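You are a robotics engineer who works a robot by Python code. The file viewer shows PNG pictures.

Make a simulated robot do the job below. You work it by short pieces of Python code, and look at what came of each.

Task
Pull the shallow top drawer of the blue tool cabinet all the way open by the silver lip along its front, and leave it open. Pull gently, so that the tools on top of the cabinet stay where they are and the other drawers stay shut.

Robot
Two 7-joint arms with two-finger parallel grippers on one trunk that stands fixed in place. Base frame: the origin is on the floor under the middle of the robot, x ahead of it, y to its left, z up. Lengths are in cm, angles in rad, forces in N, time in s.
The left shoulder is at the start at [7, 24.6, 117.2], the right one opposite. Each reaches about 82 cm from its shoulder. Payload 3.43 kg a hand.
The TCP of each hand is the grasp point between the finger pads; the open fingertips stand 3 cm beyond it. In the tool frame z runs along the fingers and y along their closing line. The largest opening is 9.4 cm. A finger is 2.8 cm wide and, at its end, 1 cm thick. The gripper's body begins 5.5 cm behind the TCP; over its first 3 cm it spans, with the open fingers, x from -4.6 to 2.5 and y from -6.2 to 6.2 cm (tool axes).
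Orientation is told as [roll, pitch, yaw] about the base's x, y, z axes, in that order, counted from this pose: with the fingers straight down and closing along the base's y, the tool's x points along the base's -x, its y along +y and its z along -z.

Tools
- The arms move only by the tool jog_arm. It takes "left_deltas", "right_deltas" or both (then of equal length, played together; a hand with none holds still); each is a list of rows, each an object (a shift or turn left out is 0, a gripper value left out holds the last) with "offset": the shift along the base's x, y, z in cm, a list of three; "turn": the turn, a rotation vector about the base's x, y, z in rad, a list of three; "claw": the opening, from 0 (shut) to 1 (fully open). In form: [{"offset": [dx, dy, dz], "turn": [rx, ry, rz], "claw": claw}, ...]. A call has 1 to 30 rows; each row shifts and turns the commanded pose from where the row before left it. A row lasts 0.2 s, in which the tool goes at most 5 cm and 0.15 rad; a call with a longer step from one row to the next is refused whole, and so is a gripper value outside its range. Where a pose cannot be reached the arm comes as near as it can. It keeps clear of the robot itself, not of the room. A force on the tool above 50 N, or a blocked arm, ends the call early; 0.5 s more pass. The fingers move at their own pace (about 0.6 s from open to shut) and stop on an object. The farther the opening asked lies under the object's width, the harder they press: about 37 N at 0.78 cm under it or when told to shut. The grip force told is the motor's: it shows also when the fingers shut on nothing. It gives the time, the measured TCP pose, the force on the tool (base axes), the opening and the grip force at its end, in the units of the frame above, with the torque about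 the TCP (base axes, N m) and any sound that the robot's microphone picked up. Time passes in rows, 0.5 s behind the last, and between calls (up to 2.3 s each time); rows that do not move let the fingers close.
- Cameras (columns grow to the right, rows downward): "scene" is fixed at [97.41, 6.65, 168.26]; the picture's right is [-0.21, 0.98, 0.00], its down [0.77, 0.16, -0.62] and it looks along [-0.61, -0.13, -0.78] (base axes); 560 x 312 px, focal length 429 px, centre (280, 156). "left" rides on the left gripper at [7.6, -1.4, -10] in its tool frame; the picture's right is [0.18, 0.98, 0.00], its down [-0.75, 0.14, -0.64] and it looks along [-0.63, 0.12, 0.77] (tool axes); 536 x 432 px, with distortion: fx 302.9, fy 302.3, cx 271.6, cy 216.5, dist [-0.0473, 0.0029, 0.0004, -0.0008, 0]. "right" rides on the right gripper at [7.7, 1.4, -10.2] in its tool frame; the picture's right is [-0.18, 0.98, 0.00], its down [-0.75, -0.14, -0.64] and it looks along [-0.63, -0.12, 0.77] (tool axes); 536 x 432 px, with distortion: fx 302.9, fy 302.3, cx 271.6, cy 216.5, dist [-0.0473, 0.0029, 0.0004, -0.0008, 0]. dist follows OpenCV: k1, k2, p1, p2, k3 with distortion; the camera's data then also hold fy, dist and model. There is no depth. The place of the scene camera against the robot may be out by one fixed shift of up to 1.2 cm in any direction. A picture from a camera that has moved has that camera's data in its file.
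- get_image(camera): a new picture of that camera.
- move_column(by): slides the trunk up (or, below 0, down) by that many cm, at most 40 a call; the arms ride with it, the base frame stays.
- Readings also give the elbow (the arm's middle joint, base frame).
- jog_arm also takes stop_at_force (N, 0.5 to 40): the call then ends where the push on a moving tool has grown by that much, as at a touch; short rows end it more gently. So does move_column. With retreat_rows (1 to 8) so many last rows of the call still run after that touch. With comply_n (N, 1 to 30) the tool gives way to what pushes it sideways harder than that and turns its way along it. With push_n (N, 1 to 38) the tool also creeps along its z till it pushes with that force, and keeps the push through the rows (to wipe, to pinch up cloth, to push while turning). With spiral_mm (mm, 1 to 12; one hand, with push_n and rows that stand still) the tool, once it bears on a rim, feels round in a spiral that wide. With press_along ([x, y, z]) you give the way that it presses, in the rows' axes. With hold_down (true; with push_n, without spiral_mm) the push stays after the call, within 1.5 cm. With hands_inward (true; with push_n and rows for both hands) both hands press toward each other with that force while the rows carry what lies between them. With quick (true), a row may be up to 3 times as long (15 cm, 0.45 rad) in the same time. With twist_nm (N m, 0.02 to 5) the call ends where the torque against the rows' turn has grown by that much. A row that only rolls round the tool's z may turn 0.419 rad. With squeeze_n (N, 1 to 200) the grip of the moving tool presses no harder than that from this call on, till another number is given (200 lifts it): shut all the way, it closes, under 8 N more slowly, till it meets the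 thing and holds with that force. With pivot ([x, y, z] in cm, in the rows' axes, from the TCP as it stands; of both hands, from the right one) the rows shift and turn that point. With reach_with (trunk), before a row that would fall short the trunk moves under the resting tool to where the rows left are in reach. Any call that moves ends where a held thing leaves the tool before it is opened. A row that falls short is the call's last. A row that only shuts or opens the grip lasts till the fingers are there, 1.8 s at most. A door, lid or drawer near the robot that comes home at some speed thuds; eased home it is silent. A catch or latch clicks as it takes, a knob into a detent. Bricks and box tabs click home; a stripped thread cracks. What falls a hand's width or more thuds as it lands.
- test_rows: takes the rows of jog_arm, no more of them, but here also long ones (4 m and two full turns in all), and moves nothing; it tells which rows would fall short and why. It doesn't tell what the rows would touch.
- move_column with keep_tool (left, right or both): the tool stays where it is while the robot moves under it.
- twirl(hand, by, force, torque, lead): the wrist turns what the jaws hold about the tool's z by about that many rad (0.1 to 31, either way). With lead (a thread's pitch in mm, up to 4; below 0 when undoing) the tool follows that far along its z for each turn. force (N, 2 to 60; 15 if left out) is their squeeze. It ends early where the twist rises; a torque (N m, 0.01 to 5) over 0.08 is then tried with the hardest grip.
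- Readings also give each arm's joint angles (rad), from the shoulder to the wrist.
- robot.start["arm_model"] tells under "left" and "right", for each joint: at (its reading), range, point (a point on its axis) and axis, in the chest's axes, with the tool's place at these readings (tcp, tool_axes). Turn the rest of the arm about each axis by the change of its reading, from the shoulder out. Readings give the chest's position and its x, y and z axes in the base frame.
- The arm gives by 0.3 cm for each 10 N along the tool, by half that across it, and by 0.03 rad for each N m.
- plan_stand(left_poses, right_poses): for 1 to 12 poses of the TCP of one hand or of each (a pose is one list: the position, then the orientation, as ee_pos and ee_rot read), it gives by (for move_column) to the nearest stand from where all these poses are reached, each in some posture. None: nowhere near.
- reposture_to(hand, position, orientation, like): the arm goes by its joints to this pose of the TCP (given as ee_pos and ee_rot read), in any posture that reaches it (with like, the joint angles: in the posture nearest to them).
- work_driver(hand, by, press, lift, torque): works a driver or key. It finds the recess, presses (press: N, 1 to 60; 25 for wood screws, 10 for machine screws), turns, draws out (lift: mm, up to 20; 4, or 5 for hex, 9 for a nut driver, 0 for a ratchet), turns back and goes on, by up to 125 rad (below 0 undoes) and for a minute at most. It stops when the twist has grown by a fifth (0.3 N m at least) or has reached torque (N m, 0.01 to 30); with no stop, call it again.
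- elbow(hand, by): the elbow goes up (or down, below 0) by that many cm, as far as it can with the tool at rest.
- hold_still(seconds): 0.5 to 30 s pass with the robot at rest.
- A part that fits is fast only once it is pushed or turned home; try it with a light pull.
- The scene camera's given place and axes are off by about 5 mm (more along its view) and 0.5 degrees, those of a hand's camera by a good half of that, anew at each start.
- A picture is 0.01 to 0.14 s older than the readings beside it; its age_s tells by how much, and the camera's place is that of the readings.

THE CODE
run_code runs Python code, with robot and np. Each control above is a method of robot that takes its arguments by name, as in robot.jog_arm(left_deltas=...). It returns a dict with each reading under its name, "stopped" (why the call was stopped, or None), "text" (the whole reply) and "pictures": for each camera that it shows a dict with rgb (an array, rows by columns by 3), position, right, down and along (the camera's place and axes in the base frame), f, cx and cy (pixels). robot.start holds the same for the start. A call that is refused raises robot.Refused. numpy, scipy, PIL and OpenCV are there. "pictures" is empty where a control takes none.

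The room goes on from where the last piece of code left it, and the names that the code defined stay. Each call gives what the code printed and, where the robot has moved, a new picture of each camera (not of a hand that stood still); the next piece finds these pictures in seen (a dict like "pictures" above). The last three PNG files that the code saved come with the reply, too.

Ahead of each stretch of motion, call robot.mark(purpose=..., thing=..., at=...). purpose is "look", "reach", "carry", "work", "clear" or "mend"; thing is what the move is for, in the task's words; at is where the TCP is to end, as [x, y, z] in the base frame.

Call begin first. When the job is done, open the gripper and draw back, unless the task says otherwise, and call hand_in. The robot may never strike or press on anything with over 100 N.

Request:
begin()

```text
The code runs in /workdir/runs/start0.
clock: 0.0
left_ee_pos: [52.7, 16.9, 117.1]
left_ee_rot: [-0.003, 0.0, 0.0]
left_wrist_force: [0.4, -0.1, 0.1]
left_moment: [-0.01, -0.01, 0.01]
left_opening: 9.41
left_grasp_force: 0.0
left_joint angles: [2.681, 0.227, 0.454, 1.492, 0.07, -1.581, 0.902]
left_elbow: [22.11, 30.16, 141.58]
right_ee_pos: [53.57, -23.78, 116.38]
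right_ee_rot: [0.0, 0.0, -0.001]
right_wrist_force: [-0.1, -0.2, -0.5]
right_moment: [-0.01, 0.03, 0.0]
right_opening: 9.41
right_grasp_force: 0.0
right_joint angles: [2.67, 0.356, 0.394, 1.484, 2.171, 1.602, 3.009]
right_elbow: [21.85, -33.59, 140.41]
trunk travel left (down, up): [-75.2, 8.8]
chest position: [0.03, 0.01, 117.05]
chest axes: [[1.0, 0.0, -0.0001], [0.0, 1.0, 0.0], [0.0001, 0.0, 1.0]]
at 0 s; pictures: scene, right, left
```

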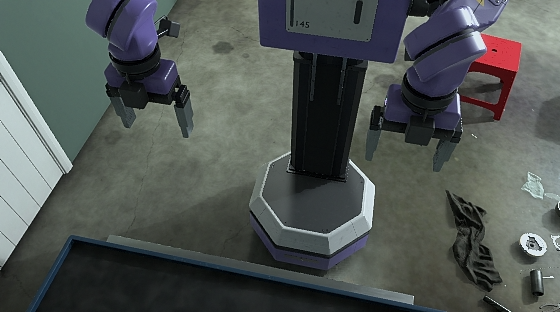

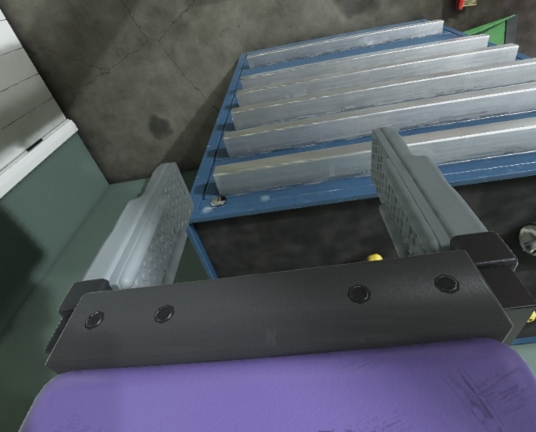

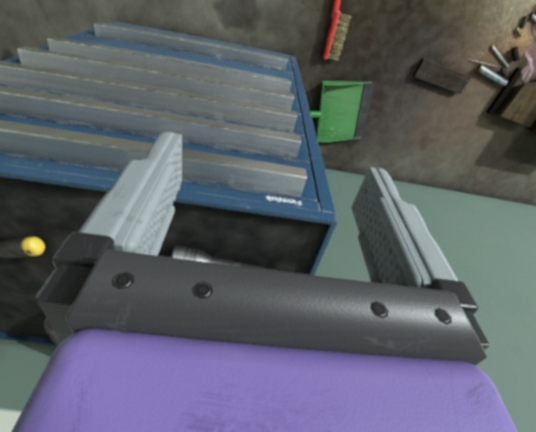

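```python
from PIL import Image
import cv2
S=robot.start
print(S.keys())
for k,p in S['pictures'].items():
    print(k,{a:(np.round(b,4).tolist() if a!='rgb' and not isinstance(b,str) else (b if isinstance(b,str) else b.shape)) for a,b in p.items()})
    im=Image.fromarray(p['rgb']); im.resize((im.width*3,im.height*3),Image.LANCZOS).save(k+'0.png')
print(S['arm_model'])
```

```text
dict_keys(['stopped', 'text', 'clock', 'left_ee_pos', 'left_ee_rot', 'left_wrist_force', 'left_moment', 'left_opening', 'left_grasp_force', 'left_joint angles', 'left_elbow', 'right_ee_pos', 'right_ee_rot', 'right_wrist_force', 'right_moment', 'right_opening', 'right_grasp_force', 'right_joint angles', 'right_elbow', 'trunk travel left (down, up)', 'chest position', 'chest axes', 'pictures', 'arm_model'])
scene {'position': [97.41, 6.65, 168.26], 'right': [-0.2062, 0.9785, 0.0], 'down': [0.7659, 0.1614, -0.6224], 'along': [-0.6091, -0.1283, -0.7827], 'f': 428.6, 'cx': 280.0, 'cy': 156.0, 'age_s': 0.109, 'rgb': (312, 560, 3)}
right {'position': [45.81, -22.14, 126.59], 'right': [0.1836, 0.983, -0.0005], 'down': [0.7535, -0.1404, 0.6423], 'along': [0.6313, -0.1182, -0.7664], 'f': 302.9, 'cx': 271.6, 'cy': 216.5, 'fy': 302.3, 'dist': [-0.0473, 0.0029, 0.0004, -0.0008, 0.0], 'model': 'radial', 'age_s': 0.043, 'rgb': (432, 536, 3)}
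left {'position': [45.09, 15.56, 127.04], 'right': [-0.1824, 0.9832, 0.0011], 'down': [0.7542, 0.1392, 0.6417], 'along': [0.6308, 0.1179, -0.767], 'f': 302.9, 'cx': 271.6, 'cy': 216.5, 'fy': 302.3, 'dist': [-0.0473, 0.0029, 0.0004, -0.0008, 0.0], 'model': 'radial', 'age_s': 0.027, 'rgb': (432, 536, 3)}
{'left': {'at': [2.68013, 0.22619, 0.45379, 1.49208, 0.06999, -1.58057, 0.90234], 'range': [[-1.15192, 2.96706], [-0.40143, 2.56563], [-2.56563, 2.56563], [0.03491, 2.51327], [-2.86234, 2.86234], [-2.86234, 2.86234], [-3.00197, 3.00197]], 'point': [[6.98, 17.71, 0.01], [6.98, 24.63, 0.01], [10.75, 26.58, 7.59], [22.06, 29.86, 24.35], [32.56, 26.25, 24.41], [52.58, 16.97, 18.9], [52.58, 16.97, 13.4]], 'axis': [[0.0, -1.0, 0.0], [-0.8955, 0.0, 0.4451], [-0.4337, -0.2243, -0.8727], [0.3029, 0.8759, -0.3757], [-0.8801, 0.4083, 0.2423], [-0.6797, -0.5368, 0.4999], [-0.0005, 0.0, 1.0]], 'slides': [False, False, False, False, False, False, False], 'tcp': [52.59, 16.96, -0.1], 'tool_axes': [[-1.0, -0.0001, -0.0005], [-0.0001, 1.0, 0.0], [0.0005, 0.0, -1.0]]}, 'right': {'at': [2.67, 0.3564, 0.39497, 1.48405, 2.17136, 1.60239, 3.00947], 'range': [[-1.15192, 2.96706], [-0.40143, 2.56563], [-2.56563, 2.56563], [0.03491, 2.51327], [-2.86234, 2.86234], [-2.86234, 2.86234], [-3.00197, 3.00197]], 'point': [[6.98, -17.7, 0.01], [6.98, -24.62, 0.01], [10.68, -27.65, 7.26], [21.93, -33.65, 23.3], [32.77, -31.26, 23.42], [53.62, -23.77, 18.27], [53.62, -23.77, 12.77]], 'axis': [[0.0, -1.0, 0.0], [0.8909, 0.0, -0.4541], [0.4256, -0.3488, 0.835], [-0.1966, 0.8651, 0.4616], [0.9168, 0.329, -0.2262], [0.1141, 0.8584, -0.5001], [0.0003, 0.0001, -1.0]], 'slides': [False, False, False, False, False, False, False], 'tcp': [53.63, -23.77, -0.73], 'tool_axes': [[-1.0, 0.0, -0.0003], [0.0, 1.0, 0.0001],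 [0.0003, 0.0001, -1.0]]}}
at 0 s; pictures: scene0.png, right0.png, left0.png
```

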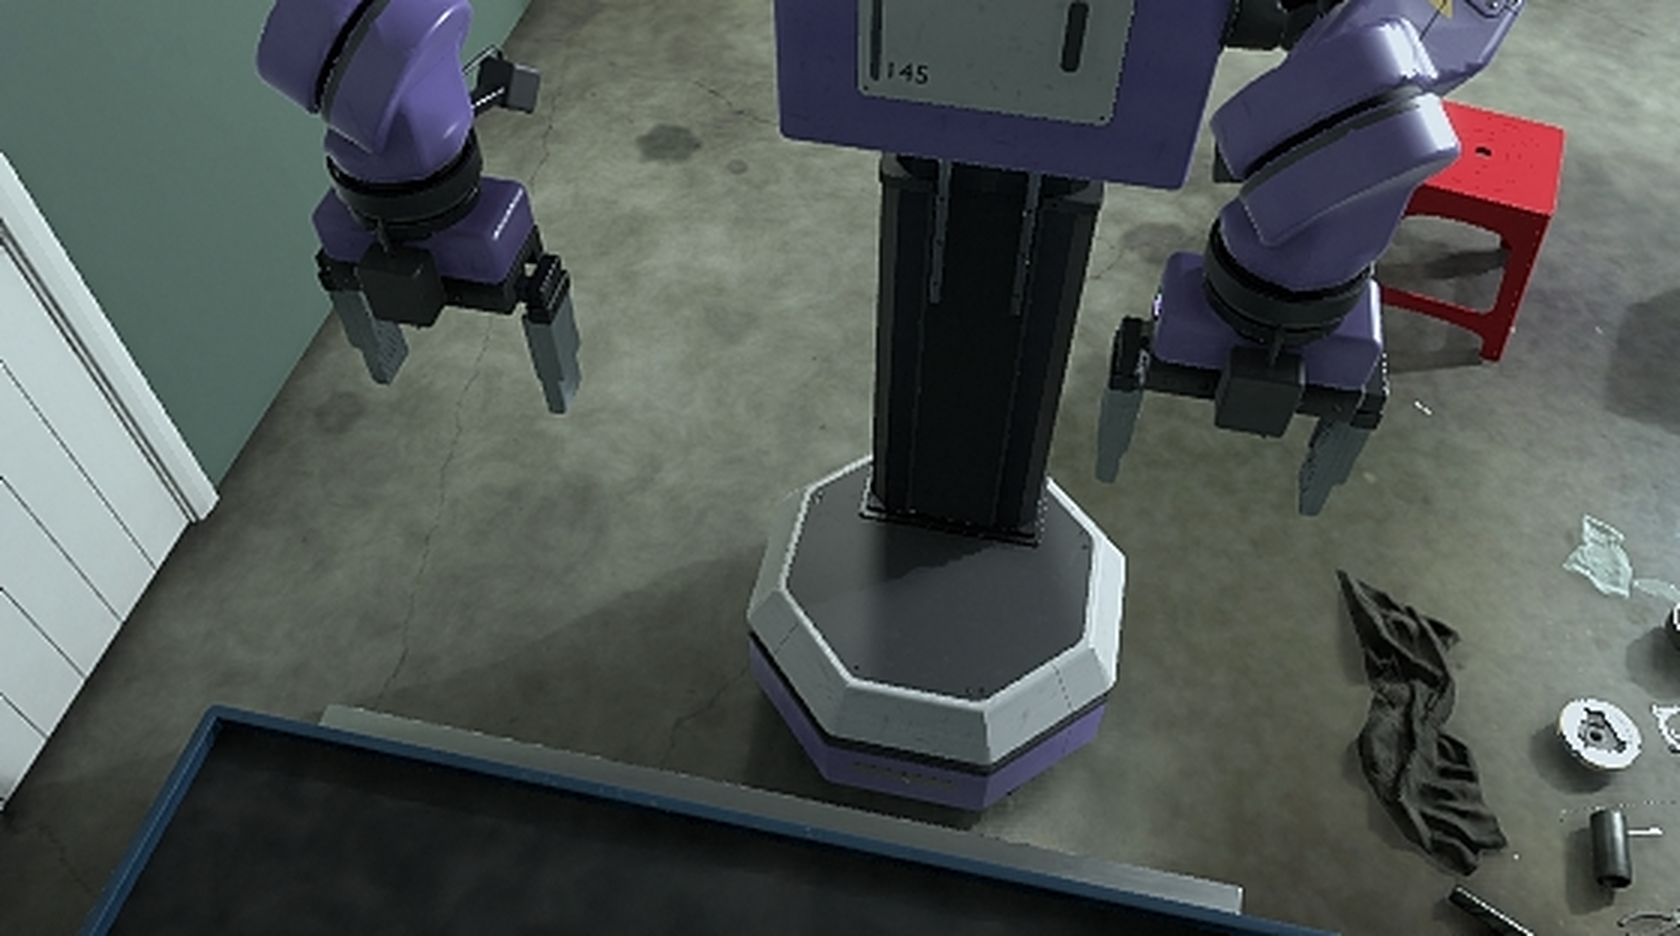

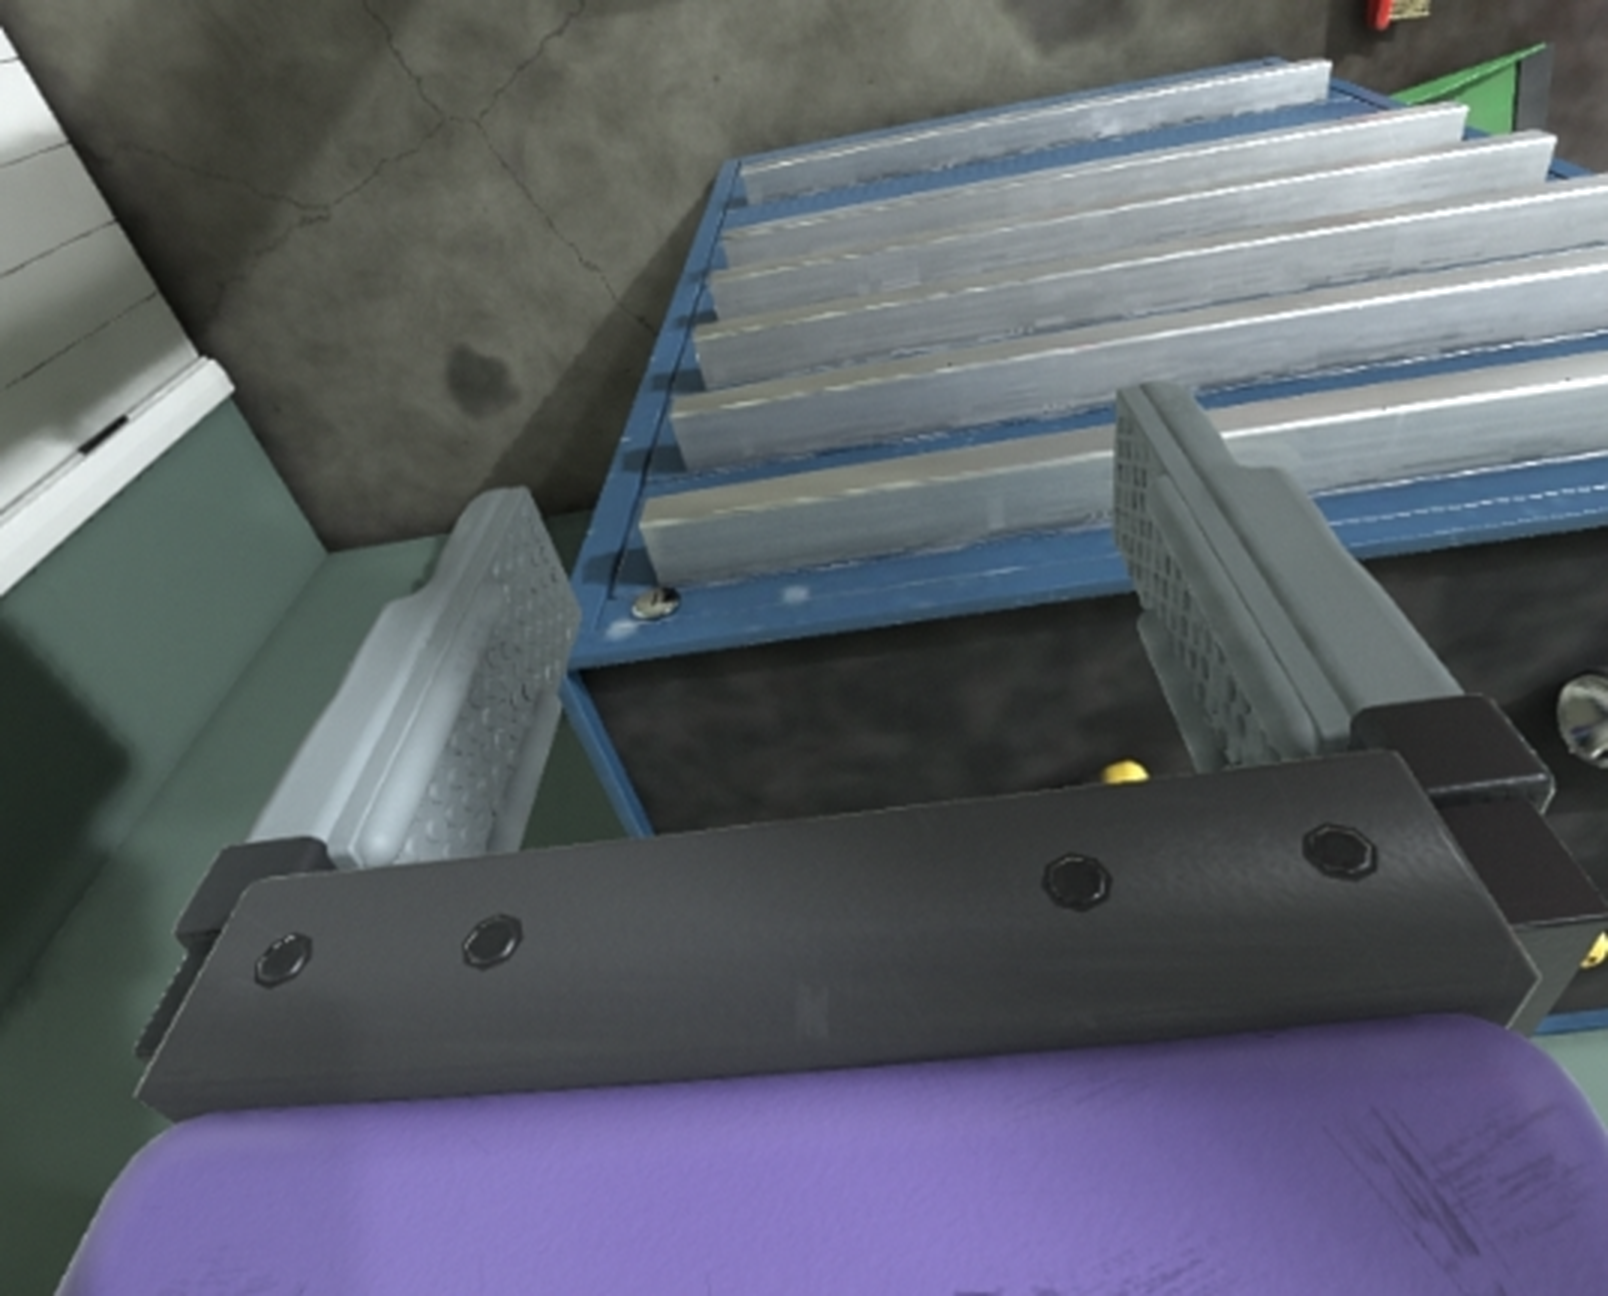

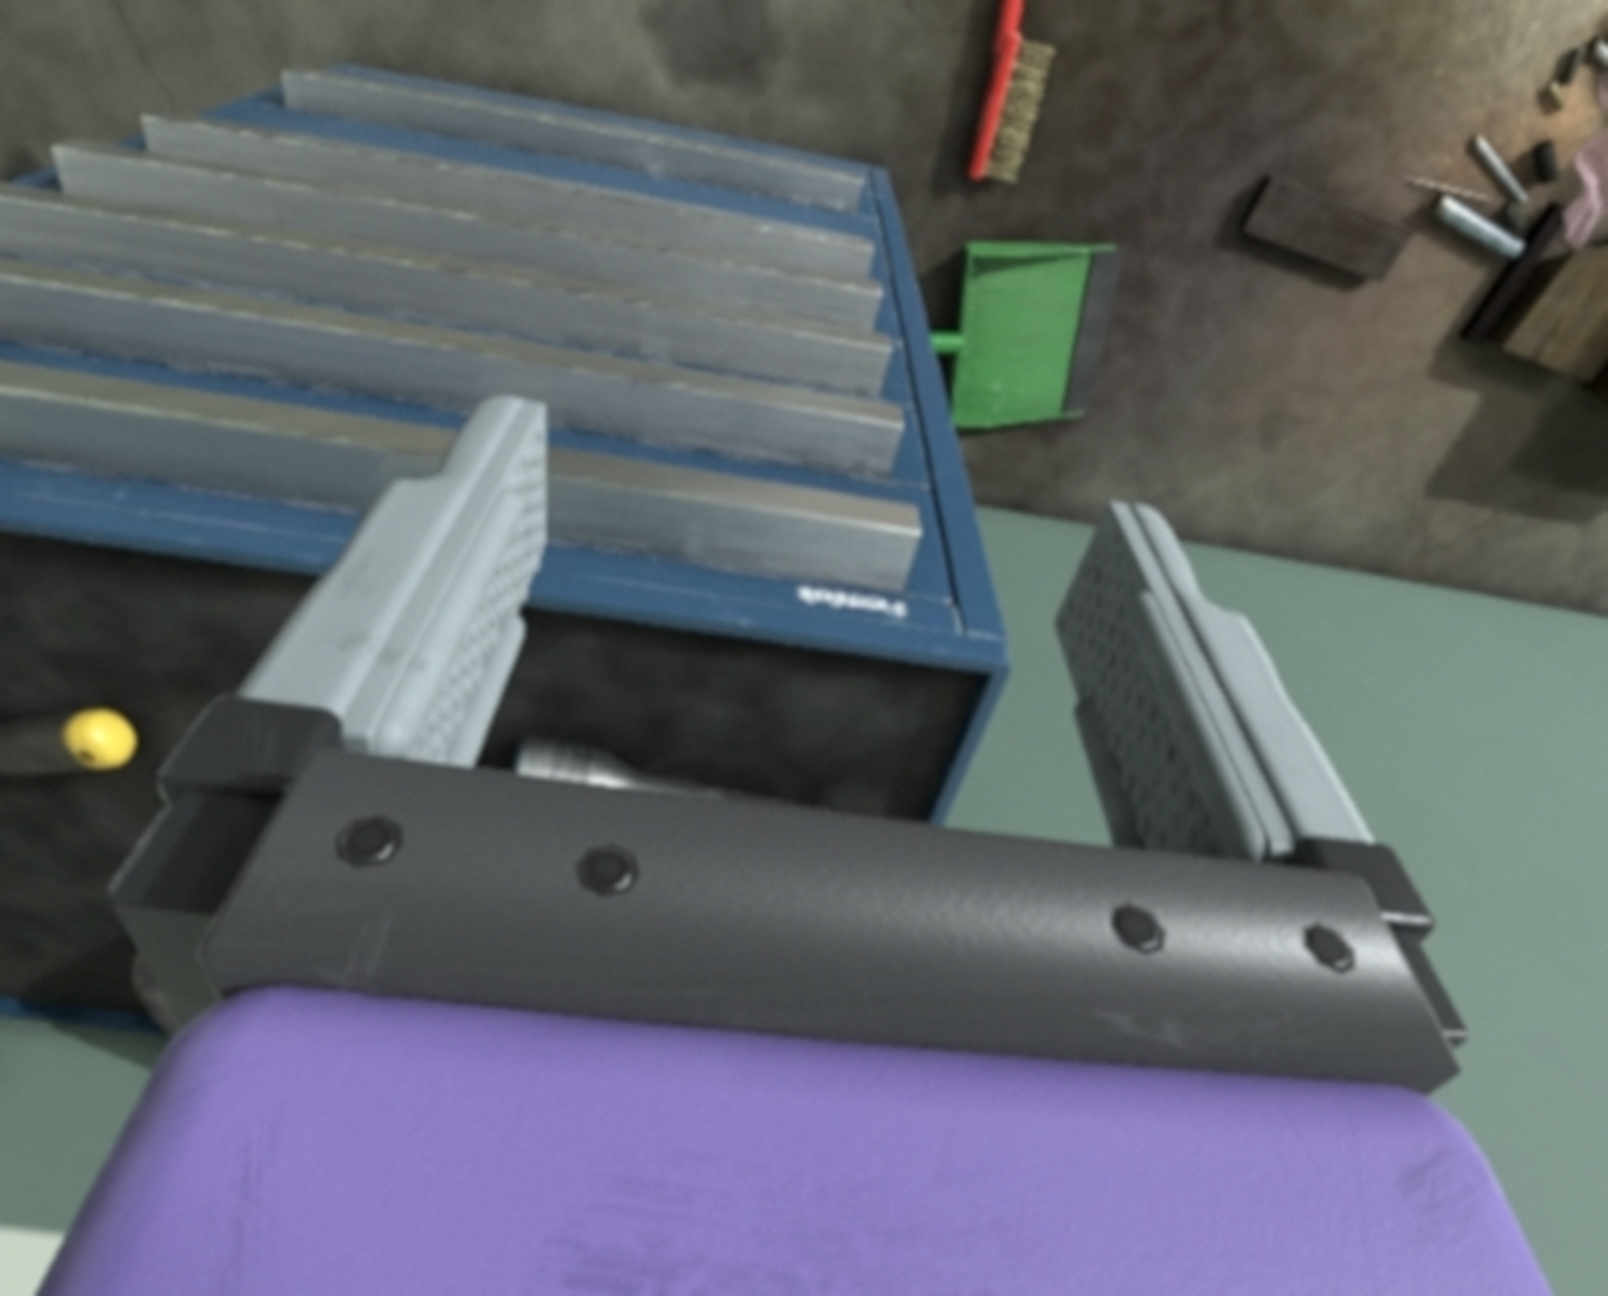

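```python
def crop(p,x0,y0,x1,y1,s,name,grid=10):
    im=Image.fromarray(p['rgb']).crop((x0,y0,x1,y1)).resize(((x1-x0)*s,(y1-y0)*s),Image.BICUBIC)
    a=np.array(im)
    for x in range((x0//grid+1)*grid,x1,grid):
        X=int((x-x0+0.5)*s); cv2.line(a,(X,0),(X,8),(255,255,0),1); cv2.putText(a,str(x),(X-12,22),0,0.4,(255,255,0),1)
    for y in range((y0//grid+1)*grid,y1,grid):
        Y=int((y-y0+0.5)*s); cv2.line(a,(0,Y),(8,Y),(255,255,0),1); cv2.putText(a,str(y),(10,Y+4),0,0.4,(255,255,0),1)
    if name: Image.fromarray(a).save(name)
    return a
def ray(p,u,v):
    if 'dist' in p:
        K=np.array([[p['f'],0,p['cx']],[0,p['fy'],p['cy']],[0,0,1]])
        x,y=cv2.undistortPoints(np.array([[[u,v]]],float),K,np.array(p['dist']))[0,0]
    else: x,y=(u-p['cx'])/p['f'],(v-p['cy'])/p['f']
    d=x*np.array(p['right'])+y*np.array(p['down'])+np.array(p['along'])
    return np.array(p['position'],float),d/np.linalg.norm(d)
def tri(*rs):
    A=sum(np.eye(3)-np.outer(d,d) for o,d in rs); b=sum((np.eye(3)-np.outer(d,d))@o for o,d in rs)
    X=np.linalg.solve(A,b)
    return X.round(2),[round(float(np.linalg.norm(np.cross(X-o,d))),2) for o,d in rs]
def proj(p,X):
    X=np.atleast_2d(np.array(X,float))-np.array(p['position'])
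    c=X@np.array([p['right'],p['down'],p['along']]).T
    if 'dist' in p:
        K=np.array([[p['f'],0,p['cx']],[0,p['fy'],p['cy']],[0,0,1]])
        return cv2.projectPoints(c,np.zeros(3),np.zeros(3),K,np.array(p['dist']))[0][:,0]
    return c[:,:2]/c[:,2:]*p['f']+[p['cx'],p['cy']]
P0=S['pictures']
crop(P0['right'],180,110,280,240,9,'a.png')
crop(P0['left'],250,110,350,240,9,'b.png')
a=crop(P0['scene'],55,220,135,270,10,None);b=crop(P0['scene'],370,262,450,312,10,None)
Image.fromarray(np.vstack([a,b])).save('c.png')
```

```text
at 0 s; pictures: a.png, b.png, c.png
```

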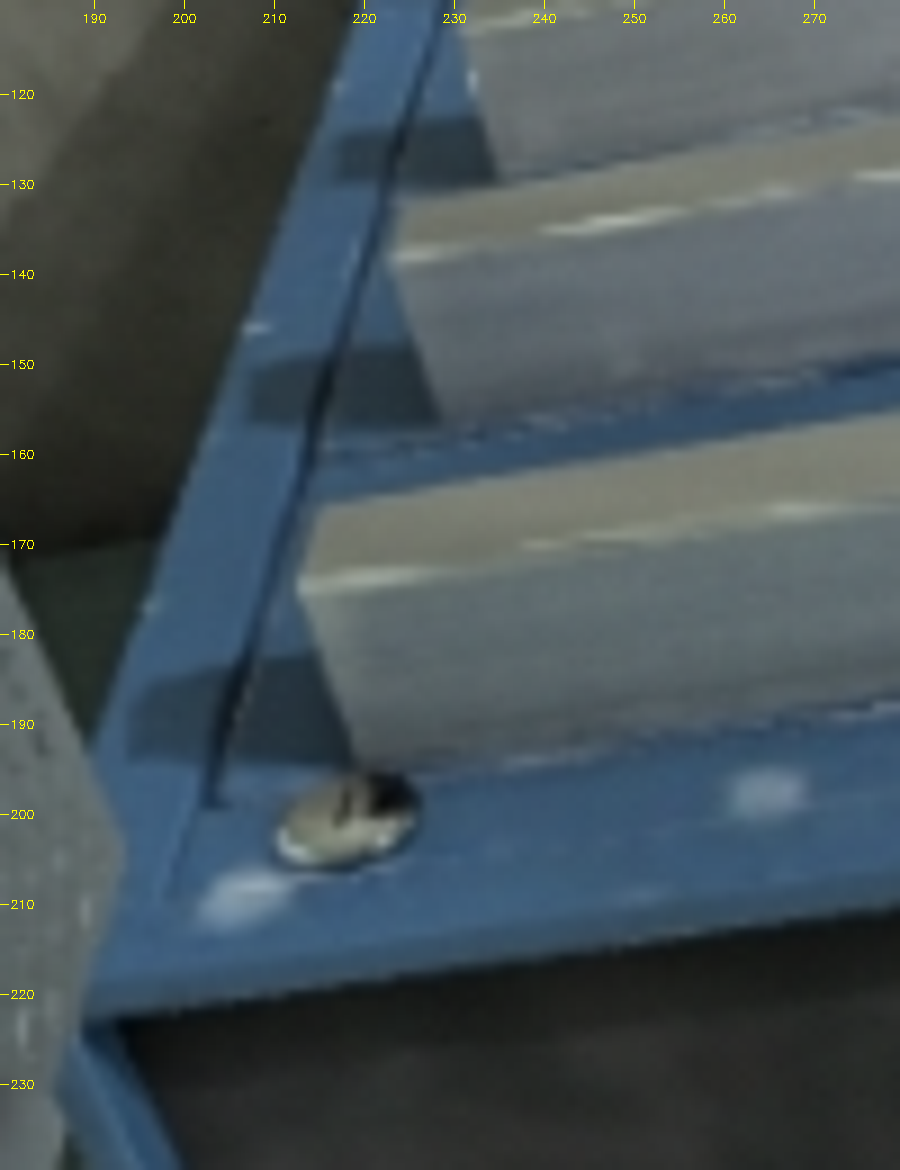

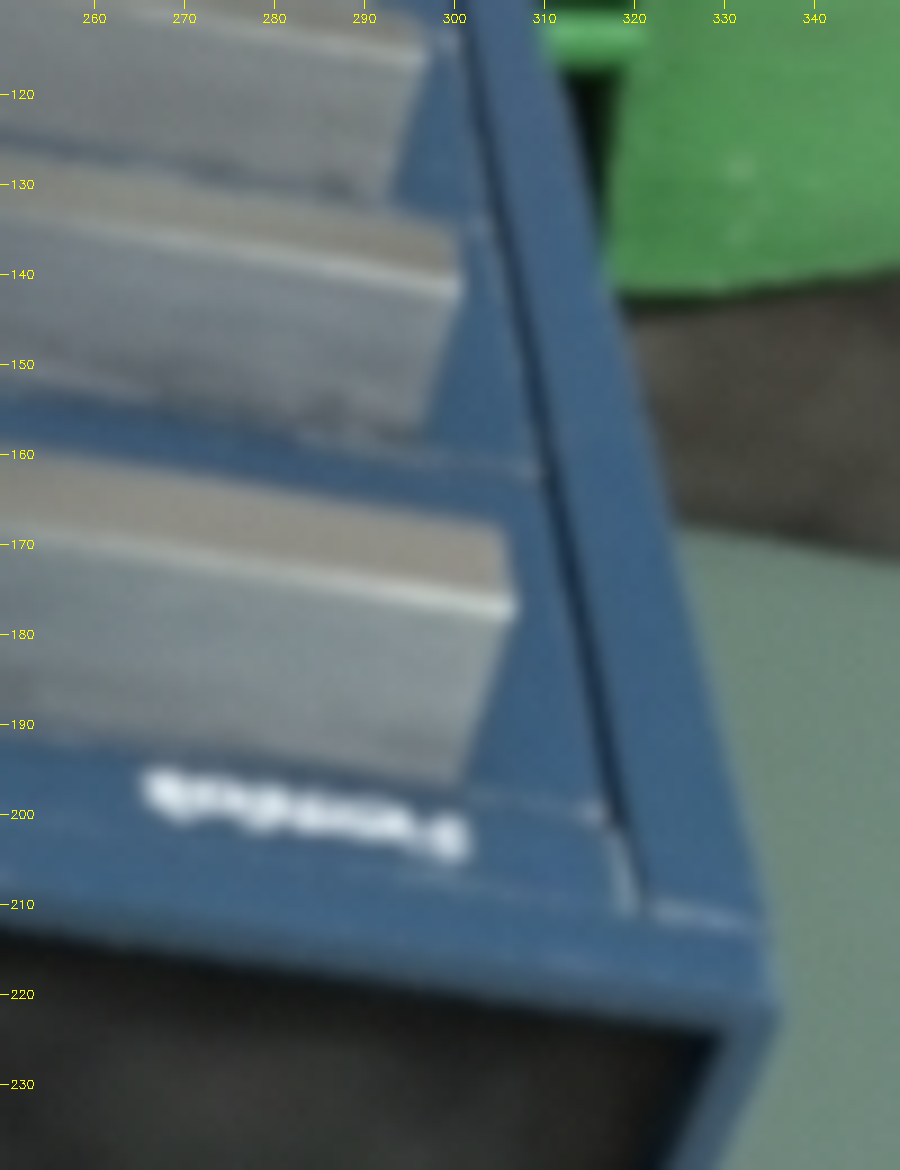

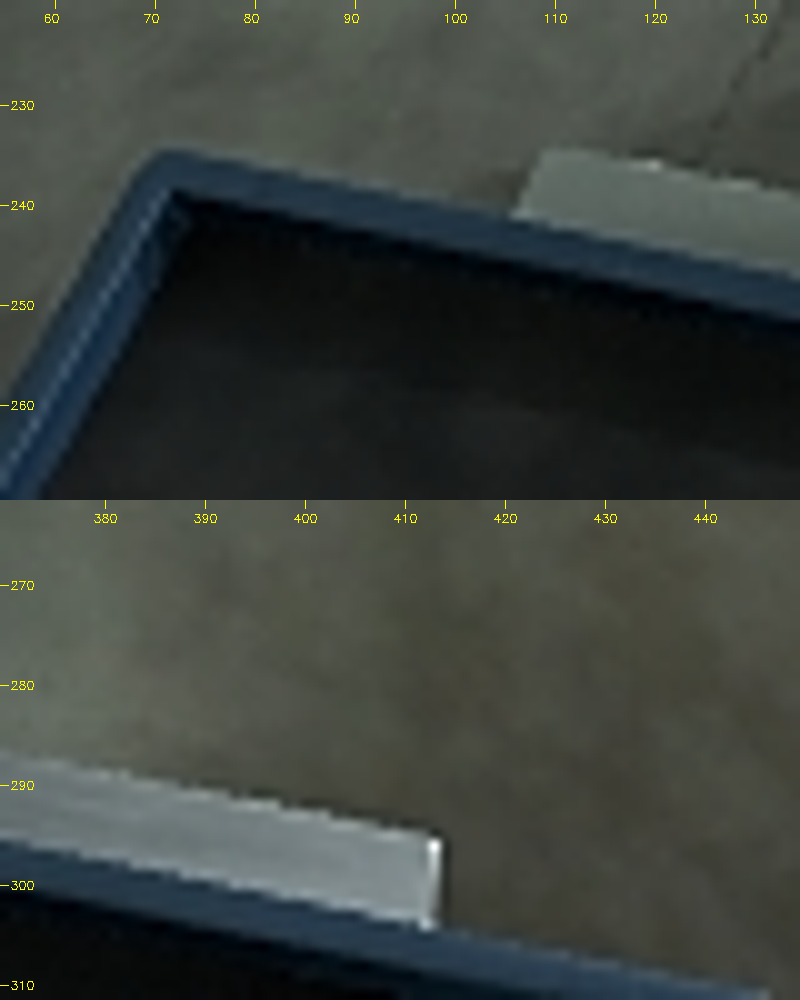

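```python
R,L,Sc=P0['right'],P0['left'],P0['scene']
print('lip R',tri(ray(R,212.7,174.3),ray(Sc,109,234.2)))
print('lip L',tri(ray(L,306.8,177),ray(Sc,413.7,295.2)))
print('cab corner inner',tri(ray(R,192.5,223.2),ray(Sc,72,238.5)))
print('bottom lip R',tri(ray(R,741/3-.33,170/3-.33),ray(L,281/3-.33,74/3-.33)))
print('bottom lip L',tri(ray(R,1331/3-.33,64/3-.33),ray(L,866/3-.33,180/3-.33)))
print('5 lip R',tri(ray(R,722/3-.33,239/3-.33),ray(L,142/3-.33,120/3-.33)))
print('5 lip L',tri(ray(R,1467/3-.33,108/3-.33),ray(L,874/3-.33,247/3-.33)))
print('4 lip R',tri(ray(R,710/3-.33,281/3-.33),ray(L,52/3-.33,150/3-.33)))
print('4 lip L',tri(ray(R,1556/3-.33,137/3-.33),ray(L,882/3-.33,291/3-.33)))
def onx(r,x,ax=0):
    o,d=r; return (o+d*(x-o[ax])/d[ax]).round(2)
```

```text
lip R (array([ 65.03, -33.83,  93.3 ]), [0.4, 0.4])
lip L (array([65.2 , 24.02, 93.55]), [0.03, 0.03])
cab corner inner (array([ 69.19, -37.38,  97.66]), [0.61, 0.61])
bottom lip R (array([ 65.55, -33.5 ,  25.09]), [0.46, 0.46])
bottom lip L (array([65.56, 24.74, 25.53]), [0.1, 0.1])
5 lip R (array([ 65.76, -33.62,  48.57]), [0.34, 0.34])
5 lip L (array([65.41, 24.25, 49.98]), [0.12, 0.12])
4 lip R (array([ 65.72, -33.6 ,  59.43]), [0.34, 0.34])
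4 lip L (array([65.42, 24.28, 60.69]), [0.15, 0.15])
at 0 s; pictures: none, as the robot has not moved
```

```python
for nm,p,pts in [('R',R,[(212.7,174.3),(215,166),(223,138.3),(224.3,132),(230.8,113)]),('L',L,[(306.8,177),(305,168),(300.8,141.5),(299.8,134.5),(296.5,115.5)])]:
    for q in pts: print(nm,q,onx(ray(p,*q),65.3))
for z in (93.3,):
    print(onx(ray(R,219,195.5),z,2),onx(ray(L,300.3,196.5),z,2))
print(onx(ray(R,214,160),68.7),onx(ray(L,309,162),68.7),onx(ray(L,316,199.5),68.7),onx(ray(L,336,221),68.7))
crop(R,380,10,536,150,7,'a.png')
crop(L,0,10,150,160,7,'b.png')
```

```text
R (212.7, 174.3) [ 65.3  -33.68  92.54]
R (215, 166) [ 65.3  -33.69  90.4 ]
R (223, 138.3) [ 65.3  -33.67  81.78]
R (224.3, 132) [ 65.3  -33.76  79.38]
R (230.8, 113) [ 65.3  -33.55  71.07]
L (306.8, 177) [65.3  24.03 93.38]
L (305, 168) [65.3  23.99 91.11]
L (300.8, 141.5) [65.3  24.04 83.  ]
L (299.8, 134.5) [65.3  24.07 80.42]
L (296.5, 115.5) [65.3  24.07 72.2 ]
[ 68.26 -33.61  93.3 ] [68.58 23.98 93.3 ]
[ 68.7  -36.19  81.98] [68.7  26.29 82.87] [68.7  26.26 93.28] [68.7  28.46 97.4 ]
at 0 s; pictures: a.png, b.png
```

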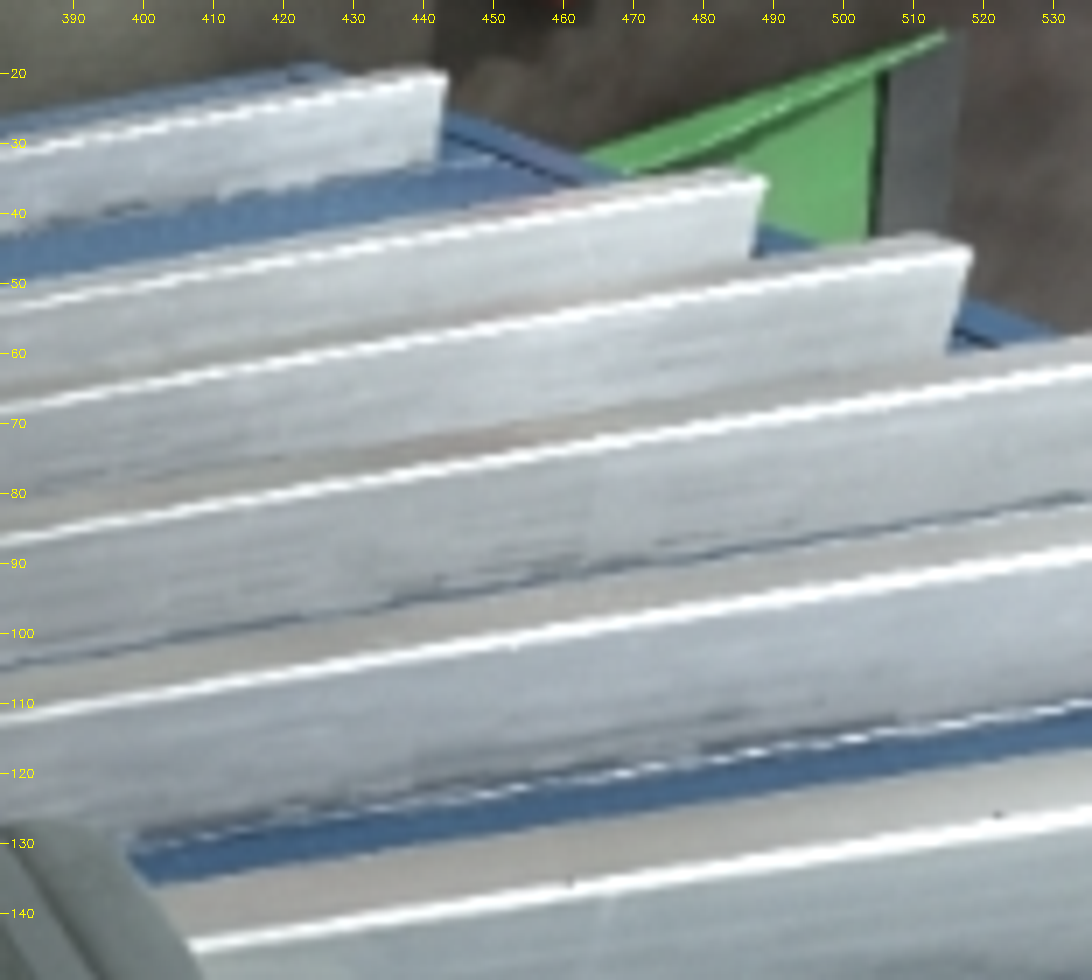

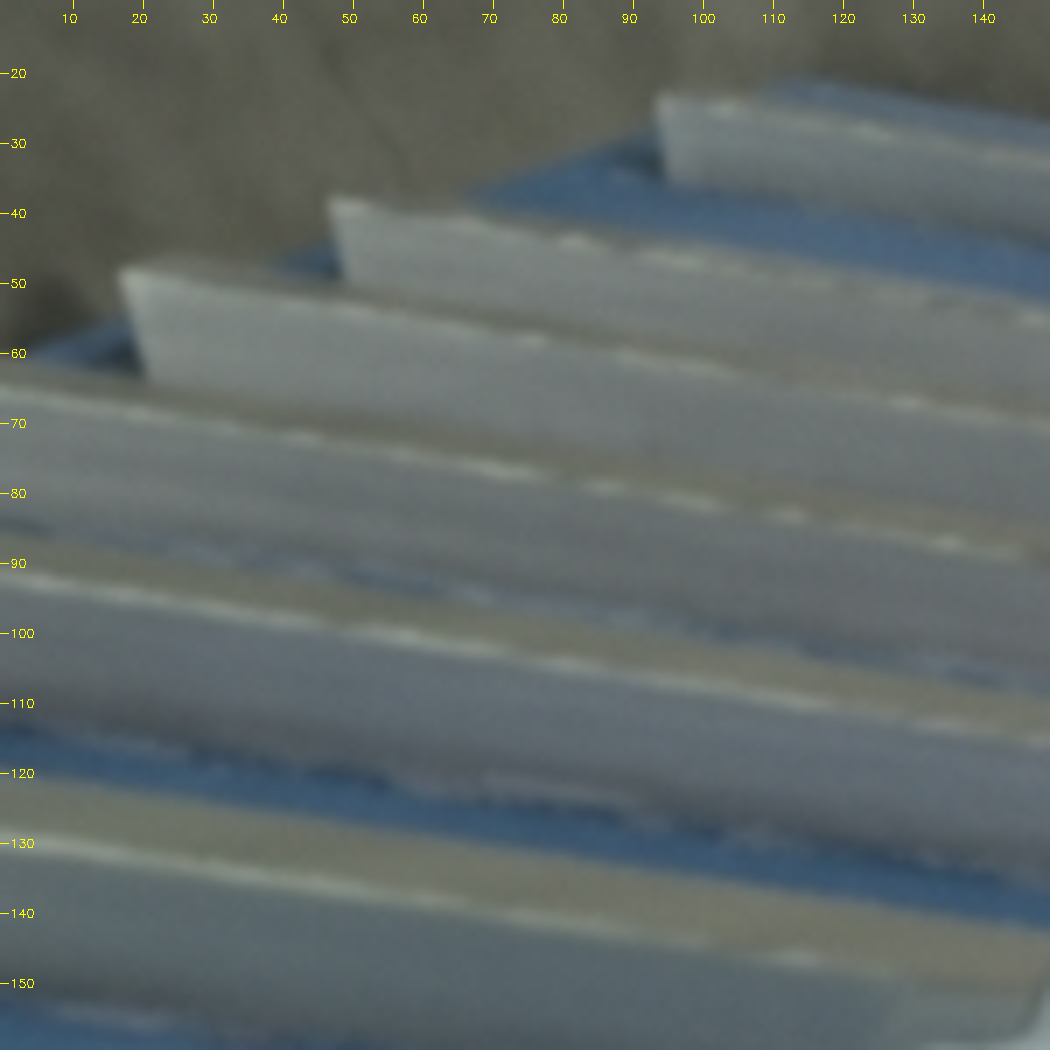

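```python
from scipy.spatial.transform import Rotation as Rot
print('back edge',onx(ray(L,10,335),97.5,2),onx(ray(R,525,340),97.5,2))
for x in (10,13,16): print('chest',onx(ray(Sc,260,45),x),onx(ray(Sc,395,62),x))
for x in (-5,0,3,6): print('col',onx(ray(Sc,291,166),x),onx(ray(Sc,346,174),x))
T0=np.diag([-1.,1,-1])
def tool(yaw,s):
    z=np.array([np.cos(yaw),np.sin(yaw),0]);y=np.array([0,0,s*1.]);return np.c_[np.cross(y,z),y,z]
for hand,sg in (('right',1),('left',-1)):
  for s in (1,-1):
    for yaw,y in ((0,-5),(0.5,-5),(0,-sg*18)):
        p=np.array(S[hand+'_ee_pos'])
        rv=Rot.from_matrix(tool(sg*yaw,s)@T0.T).as_rotvec()
        rows=[{'offset':(np.array([56,y,92])-p).tolist(),'turn':rv.tolist()},{'offset':[9,0,0]}]+[{'offset':[-5,0,0]}]*9
        r=robot.test_rows(**{hand+'_deltas':rows})
        print(hand,s,yaw,y,r['text'])
```

```text
back edge [109.53 -25.94  97.5 ] [111.54  18.13  97.5 ]
chest [ 10.   -16.99 100.17] [ 10.    17.03 100.4 ]
chest [ 13.   -16.18 102.5 ] [ 13.    16.67 102.73]
chest [ 16.   -15.37 104.84] [ 16.    16.32 105.06]
col [ -5.   -10.42  31.39] [-5.   11.56 32.17]
col [ 0.   -9.59 38.08] [ 0.   11.32 38.82]
col [ 3.   -9.09 42.09] [ 3.   11.17 42.81]
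col [ 6.   -8.59 46.1 ] [ 6.   11.03 46.79]
right 1 0 -5 right hand would fall short: row 1, 2, 3, 4, 5, 6, 7, 8, 9, 10, 11 (row 1: joint 5, 7 at its end (1 is at the shoulder); short by 27.0 cm and 1.833 rad; another posture of the arm reaches the last pose; with reach_with the robot looks for a place from which the rows are in reach)
right 1 0.5 -5 right hand would fall short: row 1, 2, 3, 4, 5, 6, 7, 8, 9, 10, 11 (row 1: joint 5, 7 at its end (1 is at the shoulder); short by 25.8 cm and 1.536 rad; another posture of the arm reaches the last pose; with reach_with the robot looks for a place from which the rows are in reach)
right 1 0 -18 right hand would fall short: row 1, 2, 3, 4, 5, 6, 7, 8, 9, 10, 11 (row 1: joint 5, 7 at its end (1 is at the shoulder); short by 21.7 cm and 1.798 rad; another posture of the arm reaches the last pose; with reach_with the robot looks for a place from which the rows are in reach)
right -1 0 -5 right hand would fall short: row 1, 2, 3, 4, 5, 6, 7, 8, 9, 10, 11 (row 1: the arm would meet the robot's body; short by 21.8 cm and 1.466 rad; another posture of the arm reaches the last pose; with reach_with the robot looks for a place from which the rows are in reach)
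right -1 0.5 -5 right hand would fall short: row 1, 2, 3, 4, 5, 6, 7, 8, 9, 10, 11 (row 1: the arm would meet the robot's body; short by 19.8 cm and 1.536 rad; another posture of the arm reaches the last pose; with reach_with the robot looks for a place from which the rows are in reach)
right -1 0 -18 right hand would fall short: row 1, 2, 3, 4, 5, 6, 7, 8, 9, 10, 11 (row 1: the arm would meet the robot's body; short by 16.6 cm and 1.379 rad; another posture of the arm reaches the last pose; with reach_with the robot looks for a place from which the rows are in reach)
left 1 0 -5 left hand would fall short: row 10, 11 (row 10: joint 5, 6 at its end (1 is at the shoulder); short by 4.0 cm and 0.0 rad; another posture of the arm reaches the last pose; with reach_with the robot looks for a place from which the rows are in reach)
left 1 0.5 -5 every row is in reach
left 1 0 18 left hand would fall short: row 9, 10, 11 (row 9: joint 4, 5, 6 at its end (1 is at the shoulder); short by 0.9 cm and 0.0 rad; another posture of the arm reaches the last pose; with reach_with the robot looks for a place from which the rows are in reach)
left -1 0 -5 left hand would fall short: row 8, 9, 10, 11 (row 8: joint 2, 6 at its end (1 is at the shoulder); short by 3.5 cm and 0.0 rad; another posture of the arm reaches the last pose; with reach_with the robot looks for a place from which the rows are in reach)
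left -1 0.5 -5 every row is in reach
left -1 0 18 every row is in reach
at 0 s; pictures: scene
```

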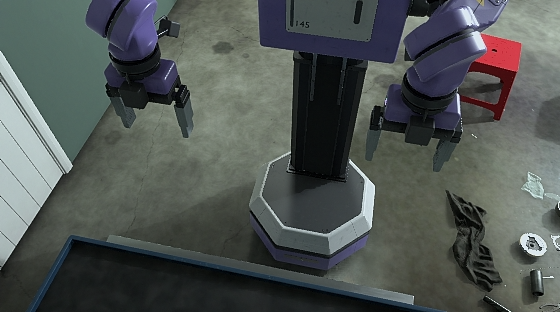

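```python
p=np.array(S['left_ee_pos'])
for s in (1,-1):
  for yaw,y in ((0,-5),(0,0),(0.12,-5),(0.2,-5),(0.3,-5),(0.12,0),(0.2,0),(0.3,0)):
        rv=Rot.from_matrix(tool(-yaw,s)@T0.T).as_rotvec()
        rows=[{'offset':(np.array([56,y,92])-p).tolist(),'turn':rv.tolist()},{'offset':[9,0,0]},{'offset':[-26,0,0]}]+[{'offset':[-2,0,0]}]*9
        r=robot.test_rows(left_deltas=rows)
        print(s,yaw,y,round(np.linalg.norm(rv),2),r['text'][:150])
```

```text
1 0 -5 2.09 left hand would fall short: row 9, 10, 11, 12 (row 9: joint 5, 6 at its end (1 is at the shoulder); short by 1.9 cm and 0.0 rad; another posture of th
1 0 0 2.09 left hand would fall short: row 8, 9, 10, 11, 12 (row 8: joint 5, 6 at its end (1 is at the shoulder); short by 1.0 cm and 0.0 rad; another posture of
1 0.12 -5 2.17 left hand would fall short: row 10, 11, 12 (row 10: joint 5, 6 at its end (1 is at the shoulder); short by 1.1 cm and 0.0 rad; another posture of the 
1 0.2 -5 2.21 left hand would fall short: row 11, 12 (row 11: joint 5, 6 at its end (1 is at the shoulder); short by 1.2 cm and 0.0 rad; another posture of the arm 
1 0.3 -5 2.28 left hand would fall short: row 12 (row 12: joint 5, 6 at its end (1 is at the shoulder); short by 1.0 cm and 0.0 rad; another posture of the arm reac
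1 0.12 0 2.17 left hand would fall short: row 9, 10, 11, 12 (row 9: joint 5, 6 at its end (1 is at the shoulder); short by 0.5 cm and 0.0 rad; another posture of th
1 0.2 0 2.21 left hand would fall short: row 10, 11, 12 (row 10: joint 5, 6 at its end (1 is at the shoulder); short by 1.0 cm and 0.0 rad; another posture of the 
1 0.3 0 2.28 left hand would fall short: row 11, 12 (row 11: joint 5, 6 at its end (1 is at the shoulder); short by 1.1 cm and 0.0 rad; another posture of the arm 
-1 0 -5 2.09 left hand would fall short: row 4, 5, 6, 7, 8, 9, 10, 11, 12 (row 4: joint 2, 6 at its end (1 is at the shoulder); short by 1.4 cm and 0.0 rad; anothe
-1 0 0 2.09 left hand would fall short: row 3, 4, 5, 6, 7, 8, 9, 10, 11, 12 (row 3: the arm would meet the robot's body; short by 2.0 cm and 0.0 rad; another post
-1 0.12 -5 2.03 left hand would fall short: row 5, 6, 7, 8, 9, 10, 11, 12 (row 5: joint 2, 6 at its end (1 is at the shoulder); short by 1.7 cm and 0.0 rad; another p
-1 0.2 -5 1.98 left hand would fall short: row 5, 6, 7, 8, 9, 10, 11, 12 (row 5: joint 2, 6 at its end (1 is at the shoulder); short by 0.5 cm and 0.0 rad; another p
-1 0.3 -5 1.93 every row is in reach
-1 0.12 0 2.03 left hand would fall short: row 4, 5, 6, 7, 8, 9, 10, 11, 12 (row 4: the arm would meet the robot's body; short by 1.7 cm and 0.0 rad; another posture
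-1 0.2 0 1.98 every row is in reach
-1 0.3 0 1.93 every row is in reach
at 0 s; pictures: scene
```

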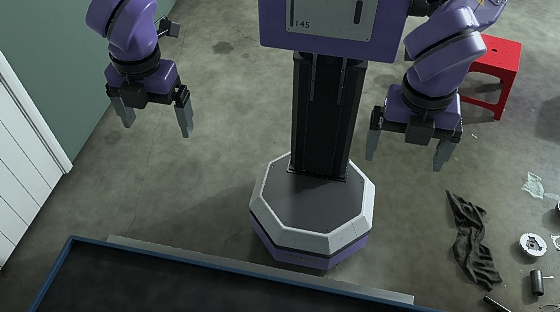

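```python
def ease(n):
    v=np.minimum(1,np.minimum((np.arange(n)+.7)/3,(n-np.arange(n)-.3)/3)); return v/v.sum()
def approach(s,yaw,y,n=20):
    T=tool(-yaw,s); G=np.array([64.6,y,92.1]); pre=G-T[:,2]*8
    rv=Rot.from_matrix(T@T0.T).as_rotvec()
    w=ease(n); c=np.cumsum(w)
    return [{'offset':((pre-p)*a).tolist(),'turn':(rv*a).tolist(),'claw':float(1-0.38*min(1,b))} for a,b in zip(w,c)],T,G,pre
for s in (1,-1):
  for yaw,y in ((0.3,-4.8),(0.4,-4.8),(0.45,-4.8)):
    rows,T,G,pre=approach(s,yaw,y)
    r=robot.test_rows(left_deltas=rows+[{'offset':(G-pre).tolist()},{'offset':[-32,0,0]}]+[{'offset':[-2,0,0]}]*8)
    print(s,yaw,y,pre.round(1),r['text'][:150])
print(r.keys())
```

```text
1 0.3 -4.8 [57.  -2.4 92.1] left hand would fall short: row 28, 29, 30 (row 28: joint 5, 6 at its end (1 is at the shoulder); short by 1.5 cm and 0.0 rad; the last pose is in rea
1 0.4 -4.8 [57.2 -1.7 92.1] left hand would fall short: row 29, 30 (row 29: joint 5, 6 at its end (1 is at the shoulder); short by 1.1 cm and 0.0 rad; another posture of the arm 
1 0.45 -4.8 [57.4 -1.3 92.1] left hand would fall short: row 30 (row 30: joint 5, 6 at its end (1 is at the shoulder); short by 2.2 cm and 0.0 rad; another posture of the arm reac
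-1 0.3 -4.8 [57.  -2.4 92.1] every row is in reach
-1 0.4 -4.8 [57.2 -1.7 92.1] every row is in reach
-1 0.45 -4.8 [57.4 -1.3 92.1] every row is in reach
dict_keys(['stopped', 'text', 'every row is in reach', 'pictures'])
at 0 s; pictures: scene
```

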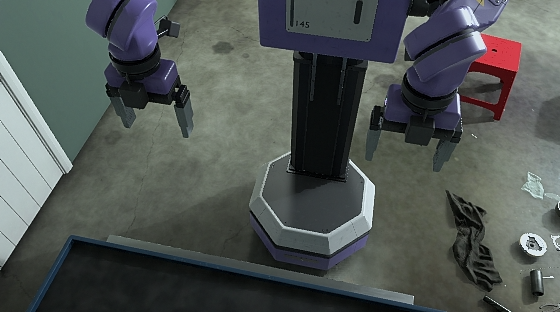

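```python
M=S['arm_model']['left']; ch=np.array(S['chest position'])
def fk(q):
    Rm=np.eye(3);t=np.zeros(3);P=[];A=[]
    for i in range(7):
        a=Rm@np.array(M['axis'][i]);a/=np.linalg.norm(a);c=Rm@np.array(M['point'][i])+t
        P.append(c+ch);A.append(a)
        r=Rot.from_rotvec(a*(q[i]-M['at'][i])).as_matrix();Rm=r@Rm;t=r@(t-c)+c
    return Rm@np.array(M['tcp'])+t+ch,Rm@np.array(M['tool_axes']).T,np.array(P),np.array(A)
lo,hi=np.array(M['range']).T
def sim(q,rows,every=3):
    q=np.array(q,float);x,T,_,_=fk(q)
    for k,r in enumerate(rows):
        for j in range(10):
            x=x+np.array(r.get('offset',[0,0,0]))/10;T=Rot.from_rotvec(np.array(r.get('turn',[0,0,0]))/10).as_matrix()@T
            for it in range(3):
                xx,TT,P,A=fk(q);e=np.r_[(x-xx)/30,Rot.from_matrix(T@TT.T).as_rotvec()]
                J=np.r_[np.cross(A,xx-P).T/30,A.T];q=np.clip(q+J.T@np.linalg.solve(J@J.T+1e-4*np.eye(6),e),lo,hi)
        if k%every==every-1: print(k,xx.round(1),q.round(2),'el',P[3].round(0),'wr',P[5].round(0))
for s in (-1,1):
    rows,T,G,pre=approach(s,0.4,-4.8)
    sim(S['left_joint angles'],rows+[{'offset':(G-pre).tolist()}]+[{'offset':[-2,0,0]}]*21)
```

```text
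2 [ 53.1  15.2 114.6] [ 2.69  0.28  0.45  1.61 -0.   -1.3   0.89] el [ 22.  31. 141.] wr [ 51.  18. 133.]
5 [ 53.8  12.  110.2] [ 2.69  0.34  0.43  1.81 -0.13 -0.78  0.87] el [ 22.  33. 141.] wr [ 48.  18. 127.]
8 [ 54.6   8.8 105.9] [ 2.62  0.35  0.42  1.98 -0.24 -0.2   0.81] el [ 23.  33. 140.] wr [ 46.  18. 120.]
11 [ 55.4   5.6 101.6] [ 2.42  0.32  0.45  2.06 -0.35  0.41  0.71] el [ 27.  33. 136.] wr [ 43.  16. 112.]
14 [56.2  2.4 97.3] [ 2.13  0.25  0.53  2.01 -0.53  0.99  0.62] el [ 32.  30. 130.] wr [ 41.  12. 103.]
17 [56.9 -0.7 93.1] [ 1.83  0.1   0.58  1.8  -0.71  1.48  0.56] el [ 36.  26. 122.] wr [40.  7. 94.]
20 [64.5 -4.7 92. ] [ 1.64 -0.02  0.65  1.37 -0.65  1.29  0.67] el [ 36.  22. 117.] wr [47.  3. 92.]
23 [58.5 -4.7 92. ] [ 1.71 -0.01  0.63  1.61 -0.69  1.52  0.55] el [ 36.  23. 119.] wr [41.  3. 92.]
26 [52.5 -4.7 92. ] [ 1.74 -0.04  0.62  1.8  -0.74  1.76  0.44] el [ 36.  22. 120.] wr [35.  3. 92.]
29 [46.5 -4.7 92. ] [ 1.77 -0.12  0.6   1.96 -0.8   2.01  0.32] el [ 36.  20. 120.] wr [29.  3. 92.]
32 [40.5 -4.7 92. ] [ 1.78 -0.24  0.59  2.08 -0.87  2.3   0.19] el [ 35.  16. 121.] wr [23.  3. 92.]
35 [35.  -4.3 92.1] [ 1.79 -0.4   0.6   2.16 -0.98  2.65  0.01] el [ 33.  12. 120.] wr [17.  3. 92.]
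38 [28.5 -4.7 92. ] [ 1.26  0.    0.77  2.21 -1.85  2.85 -0.85] el [ 34.  23. 106.] wr [11.  3. 92.]
41 [22.5 -4.7 92. ] [ 0.92  0.1   0.83  2.22 -2.13  2.75 -1.07] el [29. 25. 98.] wr [ 5.  3. 92.]
2 [ 53.1  15.2 114.6] [ 2.71  0.18  0.48  1.62 -0.15 -1.34  0.81] el [ 21.  29. 142.] wr [ 50.  14. 133.]
5 [ 53.8  12.  110.2] [ 2.75  0.03  0.48  1.83 -0.57 -0.91  0.76] el [ 20.  24. 143.] wr [ 46.   9. 127.]
8 [ 54.6   8.8 105.9] [ 2.84 -0.36  0.39  1.97 -1.04 -0.41  0.98] el [ 18.  13. 142.] wr [ 42.   6. 119.]
11 [ 55.4   5.6 101.7] [ 2.65 -0.4   0.45  2.03 -2.01 -0.74  1.86] el [ 22.  12. 139.] wr [ 39.   4. 111.]
14 [56.2  2.4 97.4] [ 2.33 -0.4   0.41  1.96 -2.28 -1.25  2.02] el [ 28.  12. 133.] wr [ 38.   5. 102.]
17 [57.  -0.7 93.2] [ 2.03 -0.4   0.29  1.79 -2.51 -1.6   1.99] el [ 32.  13. 126.] wr [39.  6. 94.]
20 [64.7 -4.4 92.1] [ 1.83 -0.4   0.21  1.38 -2.71 -1.35  1.83] el [ 33.  13. 121.] wr [47.  3. 92.]
23 [58.5 -4.7 92. ] [ 1.9  -0.39  0.31  1.61 -2.62 -1.56  1.84] el [ 33.  13. 123.] wr [41.  3. 92.]
26 [52.5 -4.7 92. ] [ 1.93 -0.36  0.41  1.8  -2.51 -1.78  1.86] el [ 33.  13. 124.] wr [35.  3. 92.]
29 [46.5 -4.7 92. ] [ 1.9  -0.33  0.49  1.96 -2.4  -2.02  1.88] el [ 33.  14. 123.] wr [29.  3. 92.]
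32 [40.5 -4.7 92. ] [ 1.82 -0.29  0.58  2.08 -2.28 -2.3   1.93] el [ 34.  15. 121.] wr [23.  3. 92.]
35 [34.5 -4.7 92. ] [ 1.64 -0.21  0.66  2.16 -2.16 -2.65  1.98] el [ 35.  17. 117.] wr [17.  3. 92.]
38 [28.5 -4.7 91.7] [ 1.28 -0.01  0.76  2.21 -2.38 -2.86  1.76] el [ 34.  22. 107.] wr [11.  3. 92.]
41 [22.5 -4.7 91.9] [ 0.96  0.07  0.81  2.22 -2.73 -2.86  1.45] el [30. 25. 99.] wr [ 5.  3. 92.]
at 0 s; pictures: none, as the robot has not moved
```

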